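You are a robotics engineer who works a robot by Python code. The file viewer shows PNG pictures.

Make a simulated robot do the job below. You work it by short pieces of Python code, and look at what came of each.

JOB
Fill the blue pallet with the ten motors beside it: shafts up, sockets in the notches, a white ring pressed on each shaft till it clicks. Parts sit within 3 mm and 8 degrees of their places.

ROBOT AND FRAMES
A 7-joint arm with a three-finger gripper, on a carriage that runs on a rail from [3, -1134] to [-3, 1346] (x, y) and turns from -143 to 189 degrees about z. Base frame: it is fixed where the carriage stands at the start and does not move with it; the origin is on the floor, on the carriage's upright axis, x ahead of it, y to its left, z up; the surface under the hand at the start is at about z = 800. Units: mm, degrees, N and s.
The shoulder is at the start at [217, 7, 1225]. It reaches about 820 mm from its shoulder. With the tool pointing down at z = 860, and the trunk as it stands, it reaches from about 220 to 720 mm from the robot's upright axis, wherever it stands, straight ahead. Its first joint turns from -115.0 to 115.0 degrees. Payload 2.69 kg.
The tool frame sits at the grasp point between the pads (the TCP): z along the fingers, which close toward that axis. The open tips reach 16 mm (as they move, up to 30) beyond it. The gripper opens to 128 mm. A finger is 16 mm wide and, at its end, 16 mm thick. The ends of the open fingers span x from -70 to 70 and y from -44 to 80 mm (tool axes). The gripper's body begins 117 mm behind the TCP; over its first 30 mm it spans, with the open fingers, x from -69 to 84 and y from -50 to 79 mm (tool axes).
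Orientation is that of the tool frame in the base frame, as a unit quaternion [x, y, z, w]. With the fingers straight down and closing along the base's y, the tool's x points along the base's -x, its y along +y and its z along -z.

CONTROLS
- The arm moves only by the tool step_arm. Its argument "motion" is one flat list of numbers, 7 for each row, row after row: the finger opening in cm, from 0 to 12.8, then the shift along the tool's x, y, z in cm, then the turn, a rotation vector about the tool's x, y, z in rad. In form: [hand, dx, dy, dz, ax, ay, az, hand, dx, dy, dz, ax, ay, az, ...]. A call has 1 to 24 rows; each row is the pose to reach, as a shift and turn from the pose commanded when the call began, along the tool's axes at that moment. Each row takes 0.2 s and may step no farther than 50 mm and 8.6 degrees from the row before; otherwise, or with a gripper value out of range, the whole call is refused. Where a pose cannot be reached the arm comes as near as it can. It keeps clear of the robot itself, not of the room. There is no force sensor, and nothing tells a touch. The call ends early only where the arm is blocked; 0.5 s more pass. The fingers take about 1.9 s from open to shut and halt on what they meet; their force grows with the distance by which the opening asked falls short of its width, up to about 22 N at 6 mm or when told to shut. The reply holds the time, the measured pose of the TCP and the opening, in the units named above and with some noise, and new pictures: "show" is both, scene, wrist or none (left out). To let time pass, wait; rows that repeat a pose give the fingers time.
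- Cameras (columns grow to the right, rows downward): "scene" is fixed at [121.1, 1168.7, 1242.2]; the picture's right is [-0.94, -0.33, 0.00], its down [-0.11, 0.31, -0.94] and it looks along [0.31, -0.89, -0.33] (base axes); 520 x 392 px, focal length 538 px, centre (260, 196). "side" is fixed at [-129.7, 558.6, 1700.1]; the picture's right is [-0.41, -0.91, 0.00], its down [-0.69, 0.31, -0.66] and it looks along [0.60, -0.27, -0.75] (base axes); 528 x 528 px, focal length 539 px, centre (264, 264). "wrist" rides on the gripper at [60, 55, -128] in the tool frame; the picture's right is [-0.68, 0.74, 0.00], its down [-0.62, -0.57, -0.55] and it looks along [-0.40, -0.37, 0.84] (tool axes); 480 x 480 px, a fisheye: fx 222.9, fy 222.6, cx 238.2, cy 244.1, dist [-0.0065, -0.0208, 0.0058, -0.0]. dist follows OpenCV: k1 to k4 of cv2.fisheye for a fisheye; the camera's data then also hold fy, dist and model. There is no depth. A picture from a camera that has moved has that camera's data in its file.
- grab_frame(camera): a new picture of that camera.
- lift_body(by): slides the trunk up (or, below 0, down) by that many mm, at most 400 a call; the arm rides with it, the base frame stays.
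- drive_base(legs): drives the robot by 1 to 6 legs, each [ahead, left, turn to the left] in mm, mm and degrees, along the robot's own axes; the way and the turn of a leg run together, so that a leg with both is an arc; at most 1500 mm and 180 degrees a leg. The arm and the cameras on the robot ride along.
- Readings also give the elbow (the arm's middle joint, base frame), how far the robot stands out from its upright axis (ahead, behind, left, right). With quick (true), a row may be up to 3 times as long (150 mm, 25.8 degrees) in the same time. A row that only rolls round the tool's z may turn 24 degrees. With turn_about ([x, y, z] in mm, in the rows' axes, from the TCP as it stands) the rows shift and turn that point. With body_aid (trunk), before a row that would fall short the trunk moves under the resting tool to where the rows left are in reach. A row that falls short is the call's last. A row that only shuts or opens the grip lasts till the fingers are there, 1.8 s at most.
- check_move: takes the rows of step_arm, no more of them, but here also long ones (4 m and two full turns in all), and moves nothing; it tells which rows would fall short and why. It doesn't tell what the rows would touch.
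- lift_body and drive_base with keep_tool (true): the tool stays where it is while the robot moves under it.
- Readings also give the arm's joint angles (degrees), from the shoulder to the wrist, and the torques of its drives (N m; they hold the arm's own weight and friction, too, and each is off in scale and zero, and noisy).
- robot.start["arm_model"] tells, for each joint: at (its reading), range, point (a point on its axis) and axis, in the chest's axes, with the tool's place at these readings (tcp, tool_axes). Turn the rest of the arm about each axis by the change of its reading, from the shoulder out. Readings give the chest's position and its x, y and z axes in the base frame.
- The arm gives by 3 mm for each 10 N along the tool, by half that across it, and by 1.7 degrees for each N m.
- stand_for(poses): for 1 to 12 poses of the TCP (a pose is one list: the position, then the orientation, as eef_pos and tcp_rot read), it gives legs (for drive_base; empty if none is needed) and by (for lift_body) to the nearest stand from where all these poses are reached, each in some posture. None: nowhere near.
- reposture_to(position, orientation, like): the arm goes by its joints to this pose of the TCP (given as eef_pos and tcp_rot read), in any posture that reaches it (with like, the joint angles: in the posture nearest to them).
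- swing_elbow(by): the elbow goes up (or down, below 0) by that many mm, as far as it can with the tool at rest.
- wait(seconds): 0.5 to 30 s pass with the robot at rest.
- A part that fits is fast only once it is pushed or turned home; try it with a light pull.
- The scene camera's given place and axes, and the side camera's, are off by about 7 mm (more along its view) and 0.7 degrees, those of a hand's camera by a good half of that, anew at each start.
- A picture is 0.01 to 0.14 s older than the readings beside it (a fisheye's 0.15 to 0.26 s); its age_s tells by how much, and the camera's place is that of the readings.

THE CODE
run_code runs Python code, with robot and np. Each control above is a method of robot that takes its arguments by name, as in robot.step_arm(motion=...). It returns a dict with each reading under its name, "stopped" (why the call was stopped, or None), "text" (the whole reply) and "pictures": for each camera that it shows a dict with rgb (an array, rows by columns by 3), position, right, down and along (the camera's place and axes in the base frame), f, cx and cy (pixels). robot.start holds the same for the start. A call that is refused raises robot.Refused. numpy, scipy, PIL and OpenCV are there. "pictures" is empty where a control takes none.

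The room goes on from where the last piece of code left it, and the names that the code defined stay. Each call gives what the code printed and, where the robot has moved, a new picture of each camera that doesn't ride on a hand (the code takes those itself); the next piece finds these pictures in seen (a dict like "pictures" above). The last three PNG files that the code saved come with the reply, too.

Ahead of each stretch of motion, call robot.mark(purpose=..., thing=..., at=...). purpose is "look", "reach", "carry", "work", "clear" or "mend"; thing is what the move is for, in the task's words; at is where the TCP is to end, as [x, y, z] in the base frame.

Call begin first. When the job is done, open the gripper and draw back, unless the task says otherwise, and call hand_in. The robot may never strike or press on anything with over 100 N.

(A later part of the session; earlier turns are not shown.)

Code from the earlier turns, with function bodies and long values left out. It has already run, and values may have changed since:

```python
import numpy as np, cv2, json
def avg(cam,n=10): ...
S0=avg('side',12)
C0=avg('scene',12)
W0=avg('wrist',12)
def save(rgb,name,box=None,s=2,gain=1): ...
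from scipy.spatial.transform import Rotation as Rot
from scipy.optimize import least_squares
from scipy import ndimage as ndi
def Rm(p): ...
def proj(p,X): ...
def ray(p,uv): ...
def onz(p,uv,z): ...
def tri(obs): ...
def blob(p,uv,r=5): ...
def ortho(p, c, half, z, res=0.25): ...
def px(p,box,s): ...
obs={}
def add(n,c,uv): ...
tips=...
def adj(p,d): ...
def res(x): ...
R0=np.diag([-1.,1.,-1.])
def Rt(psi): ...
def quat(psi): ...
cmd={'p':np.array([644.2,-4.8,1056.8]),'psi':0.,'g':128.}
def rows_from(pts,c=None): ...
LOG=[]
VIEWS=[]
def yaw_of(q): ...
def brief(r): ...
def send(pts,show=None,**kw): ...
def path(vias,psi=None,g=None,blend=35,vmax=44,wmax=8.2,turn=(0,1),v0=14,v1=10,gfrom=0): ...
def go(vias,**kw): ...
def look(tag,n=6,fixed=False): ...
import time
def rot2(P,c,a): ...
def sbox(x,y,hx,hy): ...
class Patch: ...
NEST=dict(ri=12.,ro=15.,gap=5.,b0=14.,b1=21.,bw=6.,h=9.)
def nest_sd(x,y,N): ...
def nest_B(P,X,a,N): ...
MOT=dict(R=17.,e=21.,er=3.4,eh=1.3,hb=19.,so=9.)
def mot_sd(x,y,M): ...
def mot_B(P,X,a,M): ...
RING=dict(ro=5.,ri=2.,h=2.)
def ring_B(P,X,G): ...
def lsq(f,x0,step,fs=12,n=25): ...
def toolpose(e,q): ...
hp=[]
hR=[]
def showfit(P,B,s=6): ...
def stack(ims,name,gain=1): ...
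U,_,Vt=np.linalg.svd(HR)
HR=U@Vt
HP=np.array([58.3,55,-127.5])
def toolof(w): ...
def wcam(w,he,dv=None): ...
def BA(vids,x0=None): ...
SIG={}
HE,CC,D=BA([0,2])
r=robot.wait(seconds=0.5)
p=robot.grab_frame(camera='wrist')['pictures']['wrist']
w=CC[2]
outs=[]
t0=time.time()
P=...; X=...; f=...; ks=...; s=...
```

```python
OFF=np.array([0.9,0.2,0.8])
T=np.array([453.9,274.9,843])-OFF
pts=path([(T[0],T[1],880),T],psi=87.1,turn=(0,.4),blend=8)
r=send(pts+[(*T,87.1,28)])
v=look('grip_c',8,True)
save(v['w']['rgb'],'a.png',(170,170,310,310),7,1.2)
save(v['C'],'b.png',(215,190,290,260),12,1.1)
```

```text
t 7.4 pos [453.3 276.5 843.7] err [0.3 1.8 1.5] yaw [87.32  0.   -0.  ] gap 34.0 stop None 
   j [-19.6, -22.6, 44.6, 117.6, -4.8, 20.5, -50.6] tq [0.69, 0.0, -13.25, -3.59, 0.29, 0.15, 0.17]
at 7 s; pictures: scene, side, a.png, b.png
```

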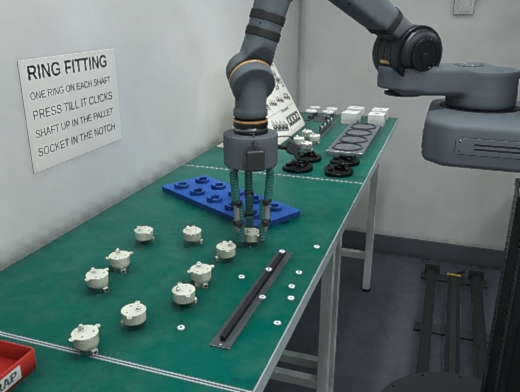

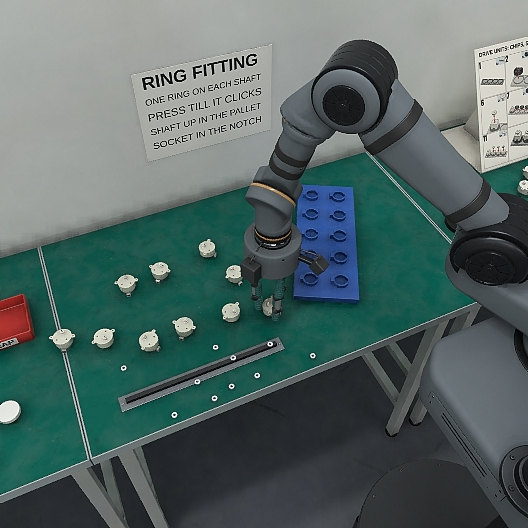

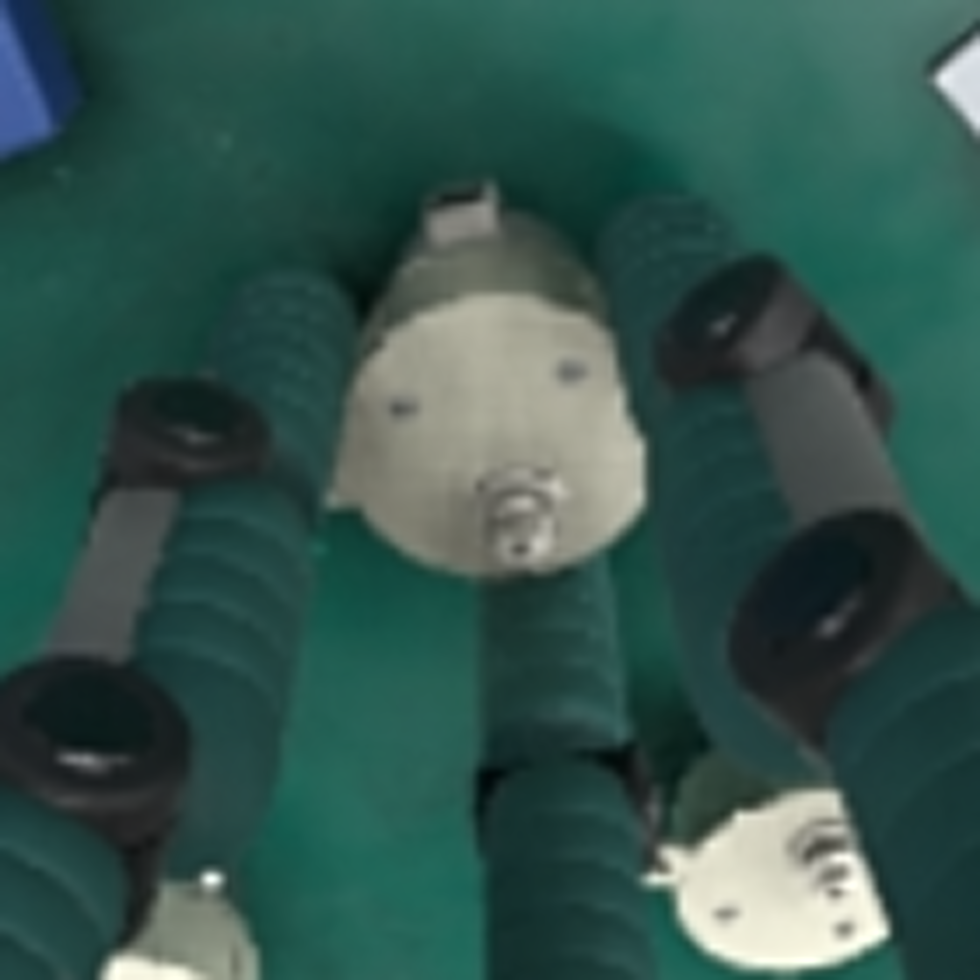

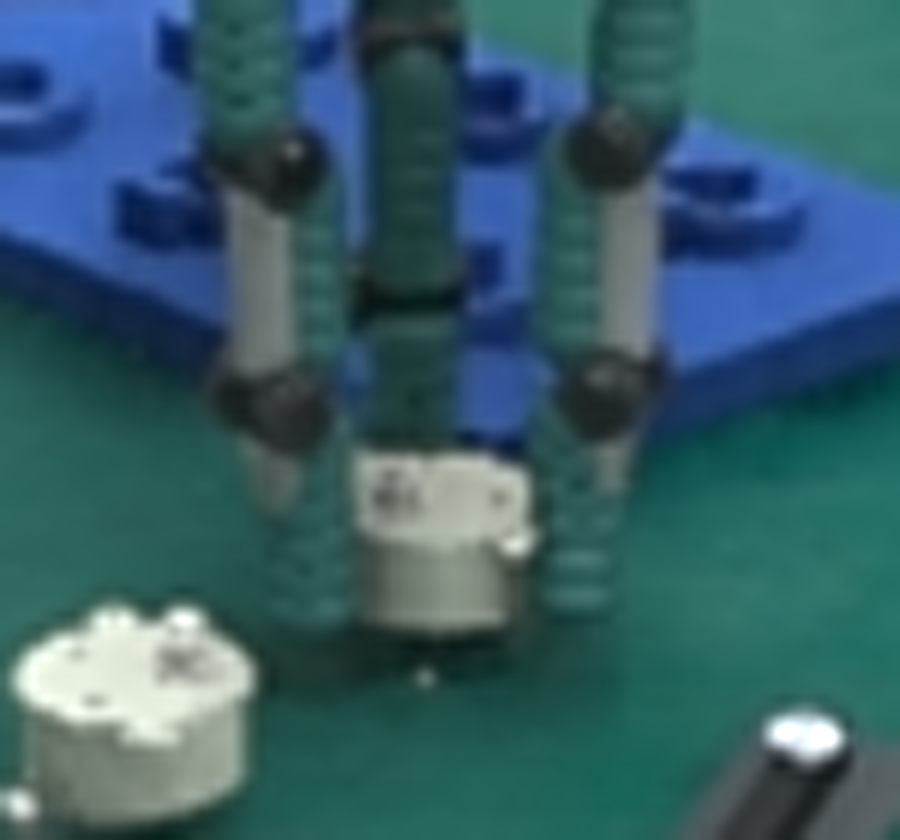

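```python
NEST=dict(ri=13.2,ro=16.1,gap=5.6,b0=14.5,b1=20.5,bw=6.5,h=8.2,hb=2.)
def nest_B(P,X,a,N):
    def sds(z):
        x,y=rot2(P.at(z),X,a); r=np.hypot(x,y); ring=np.maximum(N['ri']-r,r-N['ro']); ring=np.maximum(ring,np.minimum(x,N['gap']-np.abs(y)))
        return ring,sbox(x+(N['b0']+N['b1'])/2,y,(N['b1']-N['b0'])/2,N['bw']),x,y,r
    L=[sds(z) for z in np.linspace(X[2]-N['h'],X[2],8)]; U=[L[-1],sds(X[2]+N['hb']/2),sds(X[2]+N['hb'])]
    bt=P.cov(U[-1][1]); bs=P.cov(np.min([u[1] for u in U],0)); top=P.cov(L[-1][0])*(1-bs)
    sil=np.maximum(P.cov(np.min([np.minimum(l[0],l[1]) for l in L],0)),bs)
    _,_,x,y,r=L[0]; f=np.maximum(np.minimum(L[0][0],L[0][1]),0); r=r+1e-6
    side=np.clip(sil-top-bt,0,1); fl=1-sil; inn=1/(1+np.exp((r-N['ri']-1.5)/1.5)); one=np.ones(P.xx.shape)
    return [one,P.xx,P.yy]+[P.dn(b) for b in (top,bt,side,side*x/r,side*y/r,side*inn,fl*np.exp(-f/4),fl*inn)]
MOT=dict(R=17.8,e=20.6,er=3.5,eh=1.38,hb=17.,so=9.,rx=6.,ry=9.3,s1=19.,sw=4.,sz=19.)
def tipz(g): return 30-75*(1-np.cos(np.arcsin(np.clip((g-41)/150,-1,1))))
def finger_mask(P,w,gap,margin=1.0):
    e,R=toolof(w) if 'tool' not in w else w['tool']; m=np.zeros(P.k.shape[:2],bool)
    for a in (90,210,330):
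        c=e+R@np.array([(gap/2+8.5)*np.cos(np.radians(a)),(gap/2+8.5)*np.sin(np.radians(a)),0])
        for z in np.arange(max(e[2]-tipz(gap),P.zmin),e[2]+50,2.):
            m|=np.linalg.norm(P.at(z)-c[:2],axis=-1)<8+margin
            if z>e[2]-5:
                c2=e+R@np.array([(gap/2+16)*np.cos(np.radians(a)),(gap/2+16)*np.sin(np.radians(a)),0]); m|=np.linalg.norm(P.at(z)-c2[:2],axis=-1)<11+margin
    return P.dn(m*1.)>.15
def mot_B(P,X,a,M):
    x,y=rot2(P.at(X[2]),X,a); top=P.cov(mot_sd(x,y,M)); hole=P.cov(np.hypot(x,np.abs(y)-M['e'])-M['eh'])
    sil=P.cov(np.min([np.hypot(*rot2(P.at(z),X,a))-M['R'] for z in np.linspace(X[2]-M['hb'],X[2],7)],0))
    xs,ys=rot2(P.at(X[2]-M['sz']),X,a); sk=P.cov(sbox(xs-M['s1']+5,ys,5,M['sw']))
    side=np.clip(sil-top,0,1); sk=sk*(1-np.maximum(sil,top)); one=np.ones(P.xx.shape)
    sh=P.cov(np.min([np.hypot(*(np.array(rot2(P.at(z),X,a))+np.array([M['so'],0])[:,None,None]))-3.5 for z in np.linspace(X[2],X[2]+5,3)],0))
    riv=P.cov(np.hypot(x-M['rx'],np.abs(y)-M['ry'])-1.3)
    return [one,P.xx,P.yy]+[P.dn(b) for b in (top,top*x/17,top*y/17,hole,side,side*x/17,side*y/17,sk,sh,riv)]
def wc(k,he=None):
    w=VIEWS[k]['w']; q=wcam(w,HE if he is None else he); q['tool']=toolof(w); q['gap']=VIEWS[k]['gap']; return q
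def fit_motor(w,X,a,free=(),n=10,M=None):
    M=M or MOT; P=Patch(w,X,26,zr=(0,-16))
    if 'gap' in w: P.zmin=X[2]; P.mask&=~finger_mask(P,w,w['gap'])
    f=lambda x:P.solve(mot_B(P,(x[0],x[1],X[2]),x[2],{**M,**dict(zip(free,x[3:]))}))
    s=lsq(f,[X[0],X[1],a]+[M[k] for k in free],[.15,.15,.5]+[.15]*len(free),n=n,fs=10)
    return s.x,s.fun.std(),showfit(P,mot_B(P,(s.x[0],s.x[1],X[2]),s.x[2],{**M,**dict(zip(free,s.x[3:]))}))
def fit_nest(w,X,a=-118.3,free=(),n=8):
    P=Patch(w,X,24,zr=(0,-8))
    if 'gap' in w: P.zmin=X[2]-9; P.mask&=~finger_mask(P,w,w['gap'])
    P.mask&=ndi.binary_erosion(P.img[...,2]>P.img[...,1]*1.15,border_value=1)
    f=lambda x:P.solve(nest_B(P,(x[0],x[1],X[2]),x[2],{**NEST,**dict(zip(free,x[3:]))}))
    s=lsq(f,[X[0],X[1],a]+[NEST[k] for k in free],[.15,.15,.5]+[.15]*len(free),n=n,fs=6)
    return s.x,s.fun.std(),showfit(P,nest_B(P,(s.x[0],s.x[1],X[2]),s.x[2],{**NEST,**dict(zip(free,s.x[3:]))}))
RING=dict(ro=5.1,ri=2.4,h=1.5)
def fit_ring(w,X,free=(),n=10,rad=9):
    P=Patch(w,X,rad,ss=4)
    f=lambda x:P.solve(ring_B(P,(x[0],x[1],X[2]),{**RING,**dict(zip(free,x[2:]))}))
    s=lsq(f,[X[0],X[1]]+[RING[k] for k in free],.1,n=n)
    return s.x,s.fun.std(),showfit(P,ring_B(P,(s.x[0],s.x[1],X[2]),{**RING,**dict(zip(free,s.x[2:]))}))
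outs=[]; np.set_printoptions(suppress=True,precision=2,linewidth=160)
fr=['R','e','rx','ry','hb','s1','sw']
for k in (2,3):
    x,s,im=fit_motor(wc(k),np.array([453.9,274.9,825.9]),-123,fr); print(k,x,s,toolof(VIEWS[k]['w'])[0]); outs.append(im)
    for n in ['n00','n10']:
        x,s,im=fit_nest(wc(k),D[n],free=list(NEST)); print(k,n,x,s); outs.append(im) if n=='n00' else 0
    for n in ['r5','r6','r3']:
        x,s,im=fit_ring(wc(k),D[n]); print(k,n,x,s)
stack(outs,'a.png',1.3)
```

```text
2 [ 453.84  275.02 -123.3    17.87   20.58    7.05    8.99   13.73   20.23    4.11] 9.453223603107137 [457.   272.07 900.77]
2 n00 [ 486.09  170.82 -117.09   13.23   16.32    4.87   14.33   21.1     7.      7.41    4.79] 4.231017658802477
2 n10 [ 455.4   114.19 -115.03   13.27   16.09    4.64   14.66   21.68    6.63    8.14    5.76] 4.236184153525228
2 r5 [327.56 245.86] 6.218154826397513
2 r6 [332.24 360.81] 7.721946258940183
2 r3 [378.08 312.69] 38.16241228871547
3 [ 452.78  278.41 -121.53   18.23 9087.96    7.21    9.27   14.69   21.5     4.3 ] 10.151678627031924 [453.39 275.18 843.23]
3 n00 [ 487.64  169.05 -117.68   13.58   16.9     5.21   14.6    21.75    8.42    8.25    5.79] 4.529283350684059
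3 n10 [ 456.2   110.43 -117.3    13.58   16.94    5.14   14.64   22.11    7.06    9.1     3.91] 4.413319286317284
3 r5 [324.83 246.16] 7.631500645100645
3 r6 [329.86 362.92] 9.322288049480902
3 r3 [376.58 313.92] 39.060714246092495
at 7 s; pictures: a.png
```

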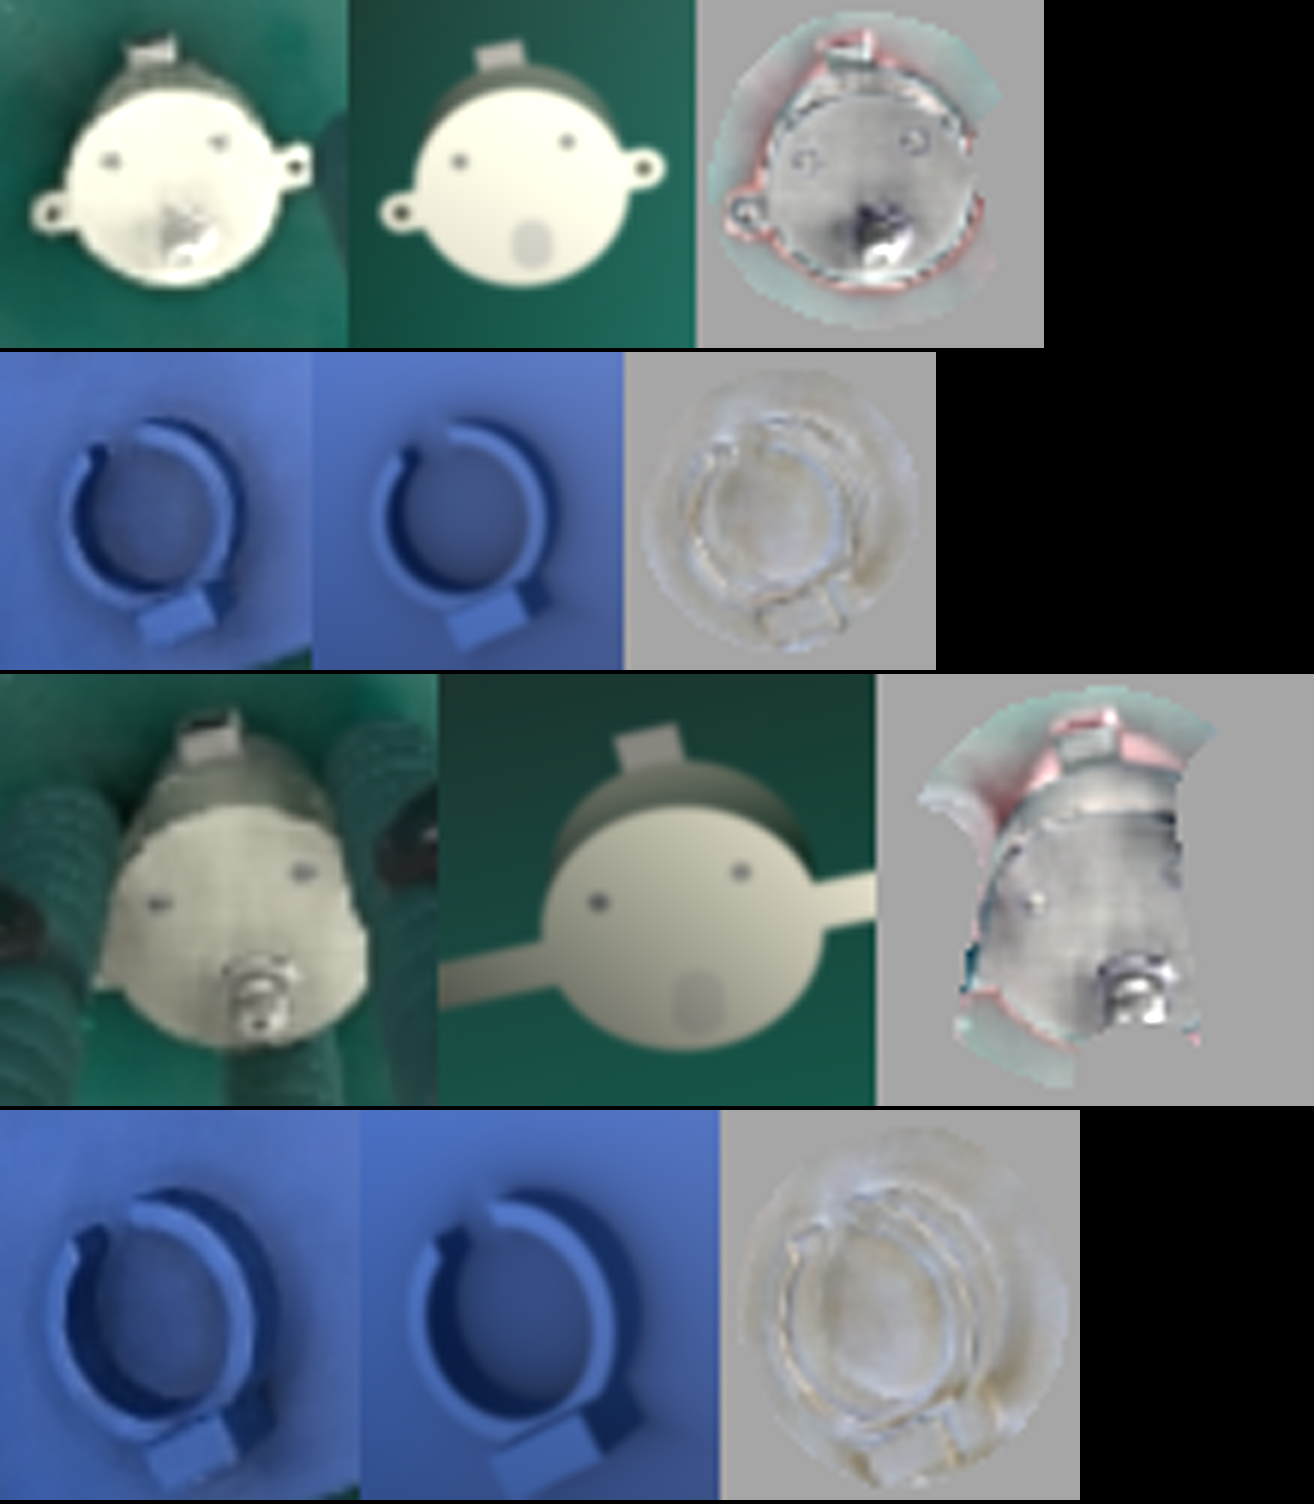

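```python
NEST=dict(ri=13.2,ro=16.2,gap=5.,b0=14.5,b1=21.5,bw=7.,h=8.,hb=5.)
MOT.update(R=17.85,e=20.6,rx=7.05,ry=9.,hb=15,s1=20.5,sw=4.1)
MANG=dict(a=-121,b=-161.3,c=-123,d=30.4,e=138.6,f=-134.8,g=140.1,h=166.6,i=15.3,j=160.6)
for k in MANG: D['M'+k]=(D[f'm{k}0']+D[f'm{k}1'])/2
def visible(w,X,rad=0,lim=215):
    uv=proj(w,X)
    if np.hypot(*(uv-[239,243]))>lim: return False
    e,R=w['tool']; gap=w['gap']; o=w['position']; d=np.asarray(X)-o
    pts=(o+np.linspace(0,1,120)[:,None]*d-e)@R; t=np.linspace(0,1,120)
    if np.any((pts[:,2]<-115)&(np.hypot(pts[:,0],pts[:,1])<58)): return False
    for a in (90,210,330):
        u=np.array([np.cos(np.radians(a)),np.sin(np.radians(a))]); z=pts[:,2]; zt=tipz(gap)
        rr=np.interp(z,[-117,zt-75,zt-30,zt-20],[36,gap/2+13,gap/2+13,gap/2+8]); wd=np.interp(z,[zt-30,zt-20],[14,8])
        if np.any((z<zt)&(np.linalg.norm(pts[:,:2]-rr[:,None]*u,axis=1)<wd+rad*t)): return False
    return True
def measure(k,names_,he=None,w=None,log=True):
    w=w or wc(k,he); out={}
    for n in names_:
        X=D[n]
        if not visible(w,X,{'r':6,'n':8,'M':5}[n[0]],{'r':222,'n':208,'M':208}[n[0]]): continue
        if np.linalg.norm(X-w['position'])>{'r':340,'n':400,'M':360}[n[0]]: continue
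        try:
            if n[0]=='r': x,s,im=fit_ring(w,X)
            elif n[0]=='n': x,s,im=fit_nest(w,X,-118.3)
            else: x,s,im=fit_motor(w,X,MANG[n[1]])
        except Exception as ex: print(n,ex); continue
        out[n]=(proj(w,[x[0],x[1],X[2]]),x,s)
        if log: print(k,n,x[:2]-X[:2],x[2:],round(s,1),end=' | ')
    if log: print()
    return out
NN=[f'n{r}{k}' for r in range(2) for k in range(5)]; RN=[f'r{i}' for i in range(10)]; MN=['M'+k for k in MANG]
t0=time.time()
MEAS={}
for k in (0,1,2): MEAS[k]=measure(k,NN+RN+MN)
w=adj(wc(3),np.array([0,0,-6.,0,0,0])); MEAS[3]=measure(3,NN+RN+[m for m in MN if m!='Mc'],w=w)
x,s,im=fit_motor(w,D['Mc'],-122); print(x,s); held3=proj(w,[x[0],x[1],D['Mc'][2]])
print(time.time()-t0)
```

```text
0 n01 [-0.07  0.85] [-119.4] 6.4 | 0 n02 [0.54 0.43] [-119.71] 6.2 | 0 n03 [0.77 0.78] [-117.54] 5.3 | 0 n04 [0.5  0.62] [-117.28] 3.8 | 0 n10 [-0.86  0.59] [-119.22] 7.2 | 0 n11 [-0.6   0.38] [-118.25] 6.1 | 0 n12 [ 0.35 -0.22] [-118.47] 5.4 | 0 n13 [1.15 0.49] [-116.46] 5.4 | 0 n14 [ 1.62 -0.81] [-117.48] 4.2 | 
1 n01 [3.59 2.31] [-120.66] 13.6 | 1 n02 [4.02 0.62] [-118.28] 11.8 | 1 n03 [ 0.54 -1.08] [-120.31] 10.3 | 1 n04 [2.85 3.83] [-117.46] 4.3 | 1 n11 [3.27 2.15] [-109.39] 12.0 | 1 n12 [1.47 2.97] [-119.13] 6.7 | 1 n13 [2.31 3.37] [-117.54] 5.5 | 1 n14 [0.88 3.47] [-126.99] 6.9 | 
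2 n00 [0.59 0.44] [-116.92] 4.3 | 2 n01 [0.75 0.31] [-116.3] 4.0 | 2 n02 [1.92 0.15] [-115.24] 4.3 | 2 n03 [2.42 0.02] [-116.22] 4.5 | 2 n10 [0.35 0.18] [-116.6] 4.3 | 2 n11 [0.41 0.21] [-115.6] 4.6 | 2 r2 [ 0.09 -0.57] [] 25.9 | 2 r3 [ 0.09 -0.27] [] 38.2 | 2 r5 [-0.18  0.24] [] 6.2 | 2 r6 [0.05 0.29] [] 7.7 | 2 r7 [-0.09  0.39] [] 6.3 | 2 Mb [0.74 0.14] [-161.87] 12.5 | 2 Mc [-0.01  0.33] [-123.39] 9.6 | 
3 n00 [-1.64  0.52] [-116.13] 4.9 | 3 n01 [-1.59  0.55] [-114.51] 5.4 | 3 n02 [-0.43  0.4 ] [-113.93] 5.9 | 3 r1 [-1.72 -3.08] [] 9.0 | 3 r2 [-0.91 -4.18] [] 21.1 | 3 r3 [-0.96 -1.74] [] 33.5 | 3 r4 [-0.74 -5.96] [] 16.4 | 3 r5 [-0.55 -0.52] [] 6.1 | 3 r6 [-0.17 -2.67] [] 8.5 | 3 r7 [-0.11 -4.06] [] 8.6 | 3 r8 [ 0.1  -5.34] [] 7.5 | 
[ 450.1   276.23 -120.68] 10.730947026640246
15.320880889892578
at 7 s; pictures: none, as the robot has not moved
```

```python
from scipy.sparse import lil_matrix
def put(k,m,sig=.2):
    for n,(uv,x,s) in m.items():
        add(n,k,uv); SIG[(n,k)]=sig*(2 if n in('r2','r3','r4') else 1)
for k in MEAS: put(k,MEAS[k])
def BA(vids,vs=(.6,.15),lens=1e-3,held=(),verbose=True,vsk={}):
    names=[n for n in obs if len([c for c in obs[n] if c in ['S','C']+vids])>=1]; nv=len(vids); N0=22+6*nv
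    def cams_(x):
        cc={'S':adj(S0,x[:6]),'C':adj(C0,x[6:12])}
        for i,k in enumerate(vids):
            q=wcam(VIEWS[k]['w'],x[12:18],x[22+6*i:28+6*i]); q['f']+=x[18]; q['fy']+=x[18]; q['cx']+=x[19]; q['cy']+=x[20]; q['dist']=q['dist']+np.array([x[21]/100,0,0,0])
            e,R=toolof(VIEWS[k]['w']); dv=x[22+6*i:28+6*i]; dR=Rot.from_rotvec(np.radians(dv[3:])).as_matrix()
            c0=q['position']-dv[:3]; q['tool']=(q['position']+dR@(e-c0),dR@R); q['gap']=VIEWS[k]['gap']; cc[k]=q
        return cc
    idx={c:([i for i,n in enumerate(names) if c in obs[n]]) for c in ['S','C']+vids}
    UV={c:np.array([obs[names[i]][c] for i in idx[c]]).reshape(-1,2) for c in idx}
    SG={c:np.array([SIG.get((names[i],c),0.2 if names[i][0]=='r' else .45) for i in idx[c]])[:,None] for c in idx}
    I={n:i for i,n in enumerate(names)}
    grps=[[I[n] for n in g if n in I] for g in [[f'r{i}' for i in (0,1,5,6,7,8,9)],[n for n in names if n[0]=='p'],NN,[n for n in names if n[0] in 'mM'],[n for n in names if n[0]=='Q']]]
    grid=np.array([[int(n[2])-2,int(n[1])-.5] for n in NN]); ni=[I[n] for n in NN]
    pr=np.array([5,5,5,.45,.45,.45]*2+[3,3,3,.3,.3,.3]+[lens,lens,lens,lens*.5]+sum([[vsk.get(k,vs)[0]]*3+[vsk.get(k,vs)[1]]*3 for k in vids],[]))
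    def res(x):
        cc=cams_(x); X=x[N0:].reshape(-1,3); r=[((proj(cc[c],X[idx[c]])-UV[c])/SG[c]).ravel() for c in idx]
        for g in grps:
            if g: z=X[g,2]; r.append((z-z.mean())/0.05)
        for k in MANG:
            if 'M'+k in I: r.append(((X[I[f'm{k}0']]+X[I[f'm{k}1']])/2-X[I['M'+k]])/.1)
        Y=X[ni,:2]-X[ni,:2].mean(0); A=np.linalg.lstsq(grid,Y,rcond=None)[0]; r.append((Y-grid@A).ravel()/.05); r.append([A[0]@A[1]/np.linalg.norm(A[0])/.05])
        for t,(Xt,a,b) in tips.items():
            r.append((proj(cc['S'],Xt)-px(a,(305,10),8))/0.8)
            if b: r.append((proj(cc['C'],Xt)-px(b,(170,0),10))/0.8)
        for k,uv,n,sg in held:
            e,R=cc[k]['tool']; Xh=e+R[:,2]*(X[I[n],2]-e[2])/R[2,2]; r.append((proj(cc[k],Xh)-uv)/sg)
        r.append(x[:N0]/pr)
        return np.concatenate(r)
    s=least_squares(res,np.r_[np.zeros(N0),np.array([D[n] for n in names]).ravel()],loss='soft_l1',f_scale=1.5,max_nfev=40,x_scale='jac')
    C=np.linalg.inv(s.jac.T@s.jac); cc=cams_(s.x); Dn=dict(zip(names,s.x[N0:].reshape(-1,3)))
    if verbose:
        print(s.x[:18].reshape(-1,6),'lens',s.x[18:22],'\nsd he',np.sqrt(np.diag(C))[12:18],'cost',round(s.cost,1))
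        for i,k in enumerate(vids):
            e=np.array([proj(cc[k],Dn[names[j]])-obs[names[j]][k] for j in idx[k]]); print(k,VIEWS[k]['tag'],s.x[22+6*i:28+6*i],'n',len(e),'rms',e.std().round(2),'tool-cmd',cc[k]['tool'][0]-VIEWS[k]['cmd'],'tilt',cc[k]['tool'][1][:2,2]*57.3)
        print('z ring',Dn['r5'][2],'nest',Dn['n00'][2],'motor',Dn['mc0'][2],'pal',Dn['pNL'][2])
    return s.x[12:18],cc,Dn,s.x[18:22]
t0=time.time()
for lens in (1e-3,1.5):
    he,cc,Dn,ln=BA([0,1,2,3],lens=lens,vsk={1:(3,.3)})
    e,R=cc[3]['tool']; print('held',R.T@(onz(cc[3],held3,Dn['mc0'][2])-e))
print(time.time()-t0)
```

```text
[[ 1.04 -4.36 -7.86 -0.12  0.32  0.11]
 [-1.5   8.45  2.03  0.15  0.22 -0.23]
 [ 4.91  1.81 -2.42 -0.06  0.17  0.16]] lens [-0.  0.  0. -0.] 
sd he [1.05 0.97 1.26 0.13 0.14 0.16] cost 101.7
0 start [ 0.1   0.11 -0.18  0.03 -0.05 -0.  ] n 17 rms 0.26 tool-cmd [ 0.4  -0.18  0.58] tilt [ 0.1  -0.16]
1 lowered [-1.21 -0.19  5.4  -0.28  0.12  0.27] n 8 rms 0.95 tool-cmd [-0.46  0.95  6.62] tilt [-0.   -0.34]
2 hover_c [-0.65  0.1   2.37 -0.2  -0.02 -0.03] n 25 rms 0.22 tool-cmd [1.24 0.08 2.95] tilt [0.09 0.1 ]
3 grip_c [ 0.7  -0.3  -1.19  0.1   0.08 -0.06] n 11 rms 0.1 tool-cmd [ 0.98  0.34 -0.13] tilt [-0.08  0.35]
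z ring 801.3176489149865 nest 823.1930409867362 motor 827.2688958152191 pal 813.864306297487
held [-0.21  1.45 14.81]
[[ 0.89 -3.69 -8.25 -0.14  0.3   0.09]
 [-1.57  8.46  1.9   0.15  0.21 -0.23]
 [ 4.36  1.58 -2.06 -0.08  0.08  0.14]] lens [-0.51  0.44  0.32  0.08] 
sd he [1.26 1.05 1.38 0.18 0.19 0.17] cost 101.1
0 start [ 0.11  0.09 -0.22  0.02 -0.06 -0.04] n 17 rms 0.25 tool-cmd [ 0.4  -0.25  0.57] tilt [ 0.12 -0.17]
1 lowered [-1.28 -0.18  5.46 -0.28  0.11  0.23] n 8 rms 0.95 tool-cmd [-0.56  0.92  6.68] tilt [ 0.   -0.33]
2 hover_c [-0.67  0.12  2.36 -0.19 -0.03 -0.01] n 25 rms 0.22 tool-cmd [1.21 0.16 2.95] tilt [0.1  0.12]
3 grip_c [ 0.7  -0.33 -1.09  0.1   0.09 -0.03] n 11 rms 0.11 tool-cmd [ 0.92  0.35 -0.04] tilt [-0.1   0.35]
z ring 801.3639769013608 nest 823.2028974163469 motor 827.3442228807763 pal 813.9587438718704
held [-0.42  1.37 14.82]
19.179168462753296
at 7 s; pictures: none, as the robot has not moved
```

```python
print(type(p),p['position'] if isinstance(p,dict) else p)
L=LOG[2]; VIEWS.append(dict(tag='hover_c2',w=p,e=L['e'],q=L['q'],gap=L['gap'],cmd=L['cmd'],psi=L['psi']))
HE,D=he,{**D,**Dn}
MEAS[4]=measure(4,NN+RN+MN); put(4,MEAS[4])
w=cc[3]; MEAS[3]=measure(3,NN+RN+[m for m in MN if m!='Mc'],w=w); put(3,MEAS[3])
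x,s,im=fit_motor(w,D['Mc'],-122); print(x,s); held3=proj(w,[x[0],x[1],D['Mc'][2]])
for held in ((),[(3,held3,'Mc',.3)]):
    he,cc,Dn,ln=BA([0,2,3,4],vsk={2:(3,.3)},held=held)
    e,R=cc[3]['tool']; print('held',R.T@(onz(cc[3],held3,Dn['mc0'][2])-e))
for n in Dn:
    if n[0]!='m': print(n,Dn[n].round(1),end='; ')
```

```text
<class 'dict'> [ 399.7  214.7 1028.2]
4 n00 [0.94 0.54] [-117.11] 4.2 | 4 n01 [1.28 0.27] [-116.3] 4.0 | 4 n02 [1.65 0.17] [-115.39] 4.2 | 4 n03 [ 2.34 -0.1 ] [-115.55] 4.7 | 4 n10 [0.74 0.41] [-116.99] 4.3 | 4 n11 [1.01 0.14] [-115.84] 4.3 | 4 r2 [0.78 1.35] [] 24.3 | 4 r3 [0.85 1.14] [] 33.3 | 4 r5 [0.43 0.99] [] 6.1 | 4 r6 [0.59 1.47] [] 6.2 | 4 r7 [0.6  1.86] [] 8.5 | 4 r8 [0.51 1.87] [] 7.6 | 4 Mb [1.81 0.99] [-162.11] 11.1 | 4 Mc [0.89 1.13] [-123.29] 8.5 | 
3 n00 [-0.06  0.02] [-116.36] 4.8 | 3 n01 [ 0.07 -0.11] [-114.73] 5.3 | 3 n02 [ 0.21 -0.12] [-114.36] 5.8 | 3 r1 [0.07 0.29] [] 9.3 | 3 r2 [-0.04  0.22] [] 22.7 | 3 r3 [0.11 0.39] [] 35.7 | 3 r4 [-0.15 -0.59] [] 16.5 | 3 r5 [-0.07  0.02] [] 5.9 | 3 r6 [ 0.03 -0.01] [] 8.4 | 3 r7 [-0.05  0.02] [] 8.7 | 3 r8 [-0.08 -0.04] [] 8.7 | 
[ 452.85  275.26 -122.06] 10.43849384339639
[[ 1.63 -4.66 -7.85 -0.11  0.34  0.11]
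 [-1.31  7.75  2.19  0.15  0.24 -0.22]
 [ 5.1   1.16 -1.62 -0.22  0.12  0.13]] lens [-0.  0.  0. -0.] 
sd he [1.03 0.93 1.16 0.12 0.13 0.16] cost 37.8
0 start [ 0.03  0.08  0.18  0.   -0.02 -0.01] n 17 rms 0.26 tool-cmd [ 0.27 -0.27  0.95] tilt [ 0.08 -0.19]
2 hover_c [-1.1   0.44  3.53 -0.29 -0.12 -0.06] n 25 rms 0.23 tool-cmd [1.03 0.2  4.11] tilt [0.18 0.01]
3 grip_c [ 0.35 -0.15 -0.12  0.04  0.01 -0.07] n 11 rms 0.11 tool-cmd [0.79 0.35 0.95] tilt [-0.02  0.29]
4 hover_c2 [-0.26 -0.04 -0.12 -0.03  0.07  0.06] n 14 rms 0.06 tool-cmd [1.3  0.17 0.95] tilt [0.02 0.36]
z ring 801.736382328258 nest 823.4697608658498 motor 827.5868944132517 pal 814.1546234652213
held [ 0.24  0.96 15.56]
[[ 2.1  -3.6  -7.5  -0.1   0.34  0.04]
 [ 0.31  9.29  2.15  0.16  0.24 -0.3 ]
 [ 4.9   0.39 -1.32 -0.23  0.11  0.21]] lens [-0.  0.  0. -0.] 
sd he [0.48 0.44 1.1  0.12 0.12 0.14] cost 38.3
0 start [ 0.12  0.21  0.2   0.04 -0.05 -0.01] n 17 rms 0.26 tool-cmd [ 0.43 -0.06  0.96] tilt [ 0.11 -0.15]
2 hover_c [-1.22  0.36  3.54 -0.3  -0.11 -0.06] n 25 rms 0.23 tool-cmd [0.9  0.09 4.1 ] tilt [0.18 0.  ]
3 grip_c [ 0.24 -0.21 -0.16  0.03  0.02 -0.07] n 11 rms 0.11 tool-cmd [0.65 0.25 0.88] tilt [-0.03  0.27]
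4 hover_c2 [-0.36 -0.11 -0.1  -0.05  0.08  0.06] n 14 rms 0.06 tool-cmd [1.19 0.06 0.94] tilt [0.01 0.34]
z ring 801.181762246406 nest 822.9261254418286 motor 827.0393814838902 pal 813.5807653134431
held [ 0.02  0.05 16.05]
r0 [449.9 580.7 801.2]; r1 [422.7 407.2 801.2]; r2 [380.2 386.8 812.8]; r3 [379.3 310.7 812.8]; r4 [365.  464.6 804.3]; r5 [329.  244.1 801.2]; r6 [333.7 358.5 801.2]; r7 [332.  410.2 801.2]; r8 [322.6 447.1 801.2]; r9 [321.7 522.7 801.2]; pFL [771.9  53.4 813.6]; pFR [708.3 -65.3 813.6]; pNL [464.5 218.3 813.6]; pNR [401.5 100.8 813.6]; n00 [486.5 169.3 822.9]; n01 [544.6 138.  822.9]; n02 [602.6 106.8 822.9]; n03 [660.7  75.5 822.9]; n04 [718.7  44.2 822.9]; n10 [456.2 113.  822.9]; n11 [514.3  81.8 822.9]; n12 [572.3  50.5 822.9]; n13 [630.4  19.2 822.9]; n14 [688.4 -12.  822.9]; Mb [564.1 308.4 827. ]; Mc [454.8 273.  827. ];
at 7 s; pictures: none, as the robot has not moved
```

```python
HE=he; D.update(Dn); S1,C1=cc['S'],cc['C']; OFF=np.array([0.9,0.2,0.9]); NA=-118.3
def soft_end(pts):
    a=np.array(pts[-2] if len(pts)>1 else (*cmd['p'],cmd['psi'],cmd['g'])); b=np.array(pts[-1]); d=np.linalg.norm((b-a)[:3])
    m=b+(a-b)*min(.25,.6/max(d,1e-6)); m[4]=b[4]
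    return pts[:-1]+[tuple(m),tuple(b)]
def go(vias,tail=(),**kw):
    pts=soft_end(path(vias,**{'v1':4,**kw}))+list(tail)
    while len(pts)>24:
        k=min(24,len(pts)//2+1); r=send(pts[:k]); pts=pts[k:]
        if r['stopped']: return r
    return send(pts)
def localize(k,m,vs=(3,.12)):
    """shift of the view's pose that makes the measured parts fall on their known places"""
    w=wc(k); ns=list(m); X=np.array([D[n] for n in ns]); uv=np.array([m[n][0] for n in ns])
    f=lambda x:np.r_[((proj(adj(w,x),X)-uv)/.15).ravel(),x[:3]/vs[0],x[3:]/vs[1]]
    s=least_squares(f,np.zeros(6),loss='soft_l1',f_scale=1.5); q=adj(w,s.x); e,R=w['tool']; dR=Rot.from_rotvec(np.radians(s.x[3:])).as_matrix()
    q['tool']=(q['position']+dR@(e-w['position']),dR@R)
    print('loc',s.x,'rms',(proj(q,X)-uv).std().round(2),'tool-cmd',q['tool'][0]-VIEWS[k]['cmd'],'tilt',q['tool'][1][:2,2]*57.3)
    return q
N=D['n04']; T=np.array([N[0],N[1],884])-OFF
robot.mark(purpose='carry',thing='motor',at=[float(N[0]),float(N[1]),857.])
p0=cmd['p']
r=go([(p0[0],p0[1],905),(T[0],T[1],905),T],psi=91.1,turn=(.15,.9),blend=30)
v=look('over_n04',8,True); k=len(VIEWS)-1
MEAS[k]=measure(k,[n for n in NN if n!='n04']); q=localize(k,MEAS[k])
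save(v['w']['rgb'],'a.png',(120,100,360,340),5,1.3)
save(v['S'],'b.png',(280,140,370,230),10,1.2)
```

```text
t 10.2 pos [718.1  43.8 883.8] err [ 0.3 -0.2  0.7] yaw [90.97  0.   -0.  ] gap 34.0 stop None 
   j [-0.4, -4.6, 67.4, 48.4, -21.4, 75.7, -107.2] tq [0.18, -0.54, -19.32, -6.41, 0.34, 0.08, 0.25]
5 n01 [2.91 0.14] [-120.58] 8.1 | 5 n02 [2.24 0.53] [-119.] 9.3 | 5 n03 [1.75 0.77] [-118.57] 8.5 | 5 n12 [2.37 1.15] [-119.58] 8.3 | 5 n13 [1.95 1.37] [-118.54] 8.6 | 5 n14 [1.37 1.45] [-117.37] 6.9 | 
loc [-1.51 -1.77  1.58  0.05  0.02  0.06] rms 0.05 tool-cmd [ 0.18 -0.98  2.29] tilt [ 0.06 -0.04]
at 10 s; pictures: scene, side, a.png, b.png
```

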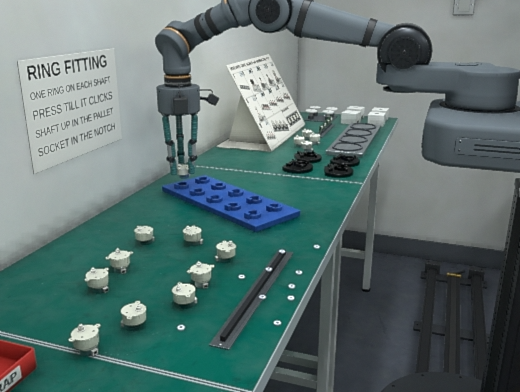

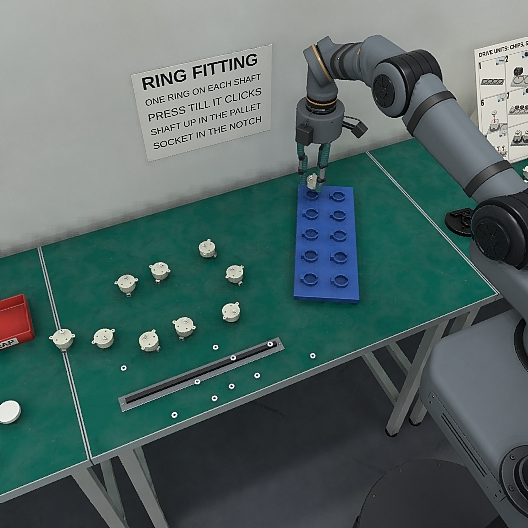

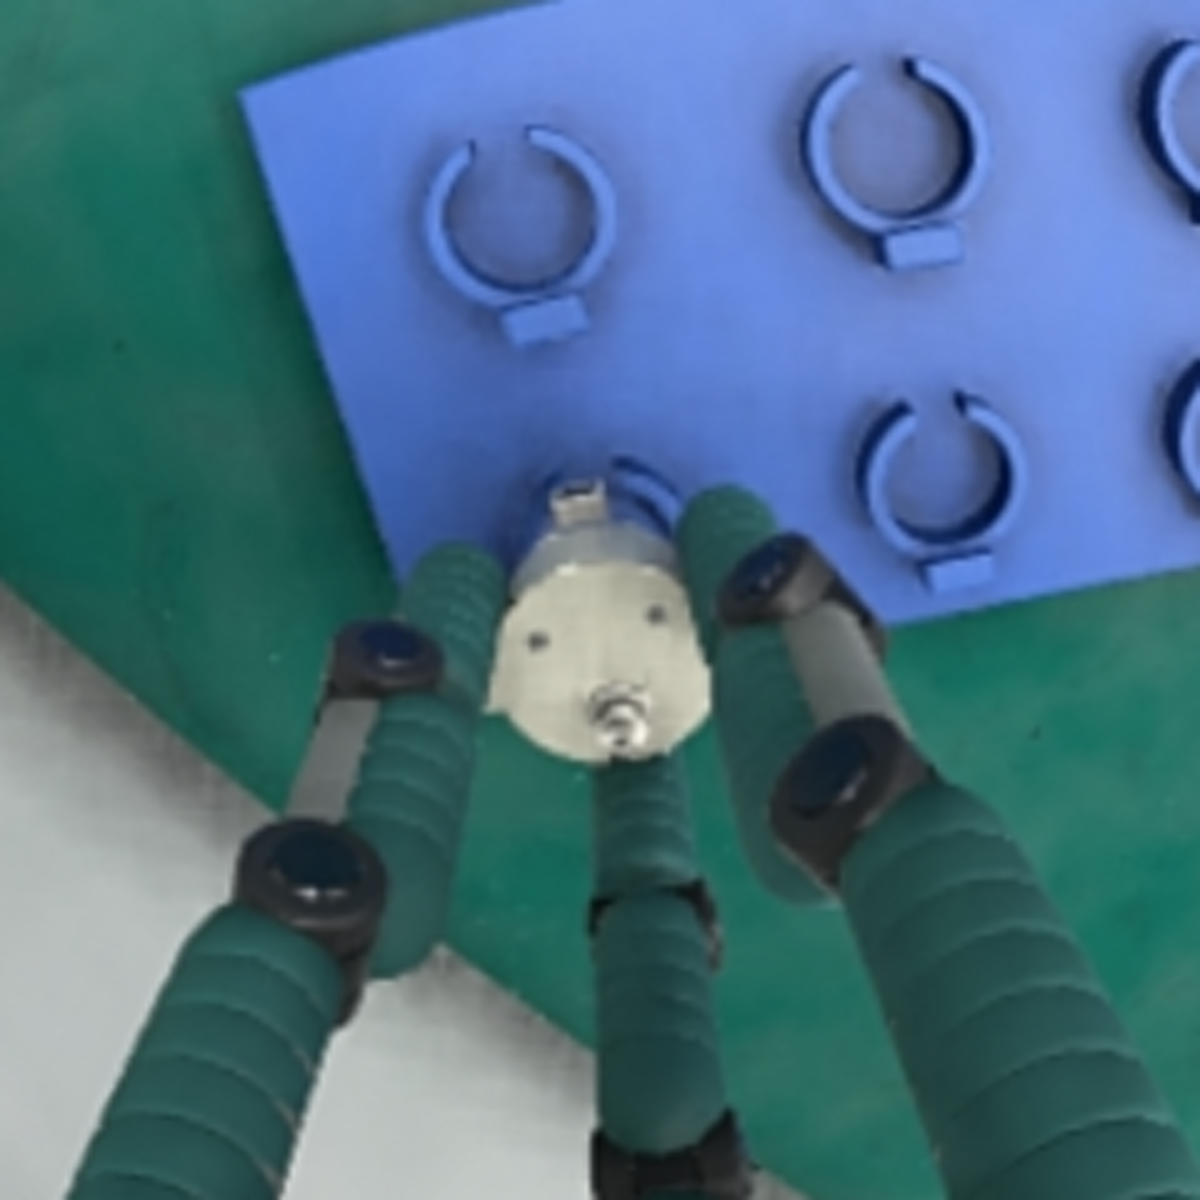

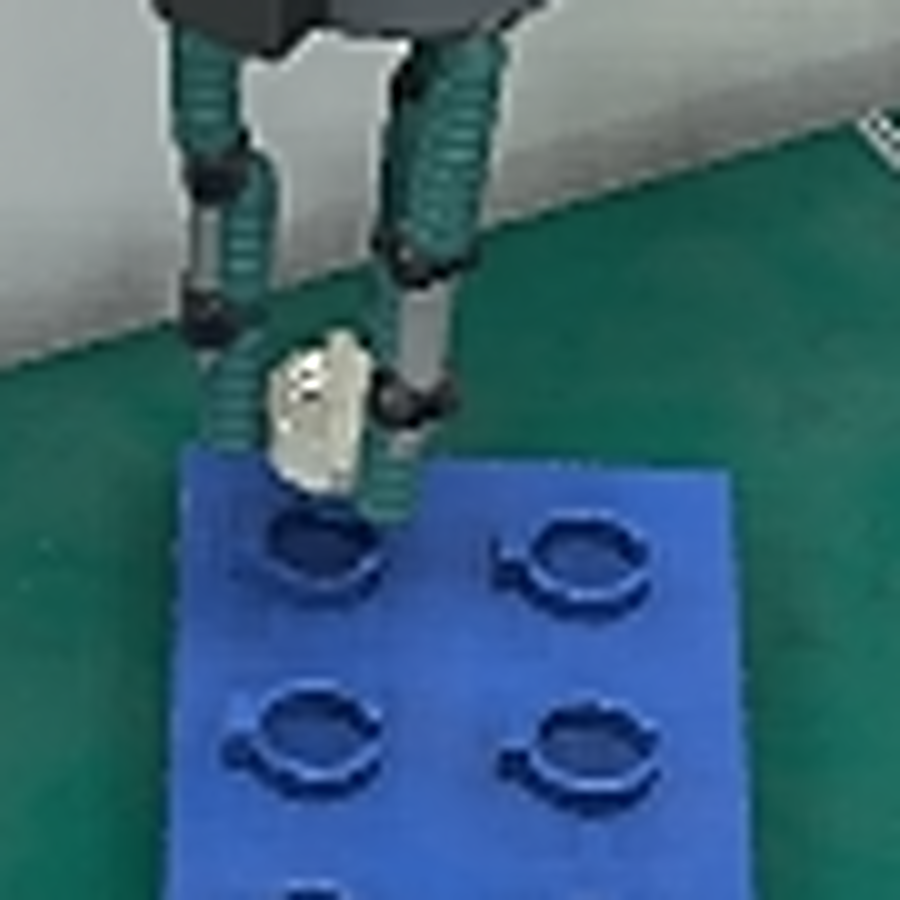

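```python
put(5,MEAS[5],.15)
he,cc,Dn,ln=BA([0,2,3,4,5],vsk={2:(3,.3)},held=[(3,held3,'Mc',.3)])
for n in ['n04','n14','n00','n10']: print(n,Dn[n])
def held_motor(q,hz=16.0):
    e,R=q['tool']; X=e+R[:,2]*hz; x,s,im=fit_motor(q,X,NA+(cmd['psi']-91.1)); return R.T@(np.array([x[0],x[1],X[2]])-e),x,s
print(held_motor(cc[5],cc[3]['tool'][0][2]-Dn['Mc'][2]))
```

```text
[[ 1.11 -4.89 -6.64 -0.07  0.35  0.15]
 [-1.59  9.77  2.55  0.16  0.26 -0.2 ]
 [ 5.3   0.27 -1.32 -0.27  0.04  0.08]] lens [0. 0. 0. 0.] 
sd he [0.45 0.42 1.08 0.11 0.11 0.12] cost 42.9
0 start [ 0.31  0.29 -0.09  0.05 -0.09 -0.02] n 17 rms 0.26 tool-cmd [0.69 0.03 0.71] tilt [ 0.15 -0.14]
2 hover_c [-1.17  0.56  3.38 -0.33 -0.13 -0.07] n 25 rms 0.24 tool-cmd [0.99 0.22 3.92] tilt [ 0.2  -0.02]
3 grip_c [ 0.23 -0.02 -0.35  0.01  0.   -0.08] n 11 rms 0.11 tool-cmd [0.7  0.4  0.69] tilt [-0.01  0.26]
4 hover_c2 [-0.32  0.01 -0.27 -0.06  0.06  0.06] n 14 rms 0.06 tool-cmd [1.27 0.16 0.78] tilt [0.03 0.33]
5 over_n04 [-0.44 -0.8   0.85 -0.01  0.12  0.09] n 6 rms 0.05 tool-cmd [ 1.   -0.12  1.41] tilt [-0.04 -0.1 ]
z ring 800.9394617476221 nest 822.5107300630272 motor 826.7347134048499 pal 813.1817274671018
n04 [719.26  44.85 822.51]
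n14 [689.08 -11.46 822.51]
n00 [486.73 169.4  822.51]
n10 [456.56 113.09 822.51]
(array([ 0.2 ,  0.23, 16.16]), array([ 718.59,   43.68, -117.57]), np.float64(12.993808834531306))
at 10 s; pictures: none, as the robot has not moved
```

```python
HE=he; D.update(Dn); S1,C1=cc['S'],cc['C']
T=cmd['p']+np.array([0.67,1.17,0])
r=go([(T[0],T[1],876),(T[0],T[1],856.0)],psi=90.7,turn=(0,.3),blend=4,vmax=10,v0=8)
v=look('in_n04',8,True); k=len(VIEWS)-1
MEAS[k]=measure(k,[n for n in NN if n!='n04']); q=localize(k,MEAS[k]); print(held_motor(q,16.16))
save(v['w']['rgb'],'a.png',(170,170,310,310),7,1.3)
save(v['C'],'b.png',(155,140,225,210),12,1.1)
```

```text
t 11.3 pos [719.6  48.5 866.3] err [ 1.1  3.3 10.3] yaw [90.49 -0.32 -0.16] gap 34.0 stop None 
   j [-0.8, -4.5, 70.2, 46.8, -21.0, 74.1, -105.7] tq [0.87, 0.18, -8.62, -2.35, 0.06, -0.03, 0.27]
6 n01 [1.22 0.55] [-120.1] 8.1 | 6 n02 [1.2  0.41] [-119.03] 8.7 | 6 n03 [1.09 0.24] [-118.19] 8.3 | 6 n12 [1.06 0.55] [-119.71] 8.4 | 6 n13 [1.04 0.39] [-118.26] 8.5 | 6 n14 [0.93 0.33] [-118.08] 6.2 | 
loc [-1.07 -0.37  0.13 -0.   -0.04  0.09] rms 0.03 tool-cmd [ 1.16  1.81 10.37] tilt [ 0.34 -0.09]
(array([-0.14, -0.11, 16.16]), array([ 719.86,   47.13, -118.28]), np.float64(12.39016482131838))
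at 11 s; pictures: scene, side, a.png, b.png
```

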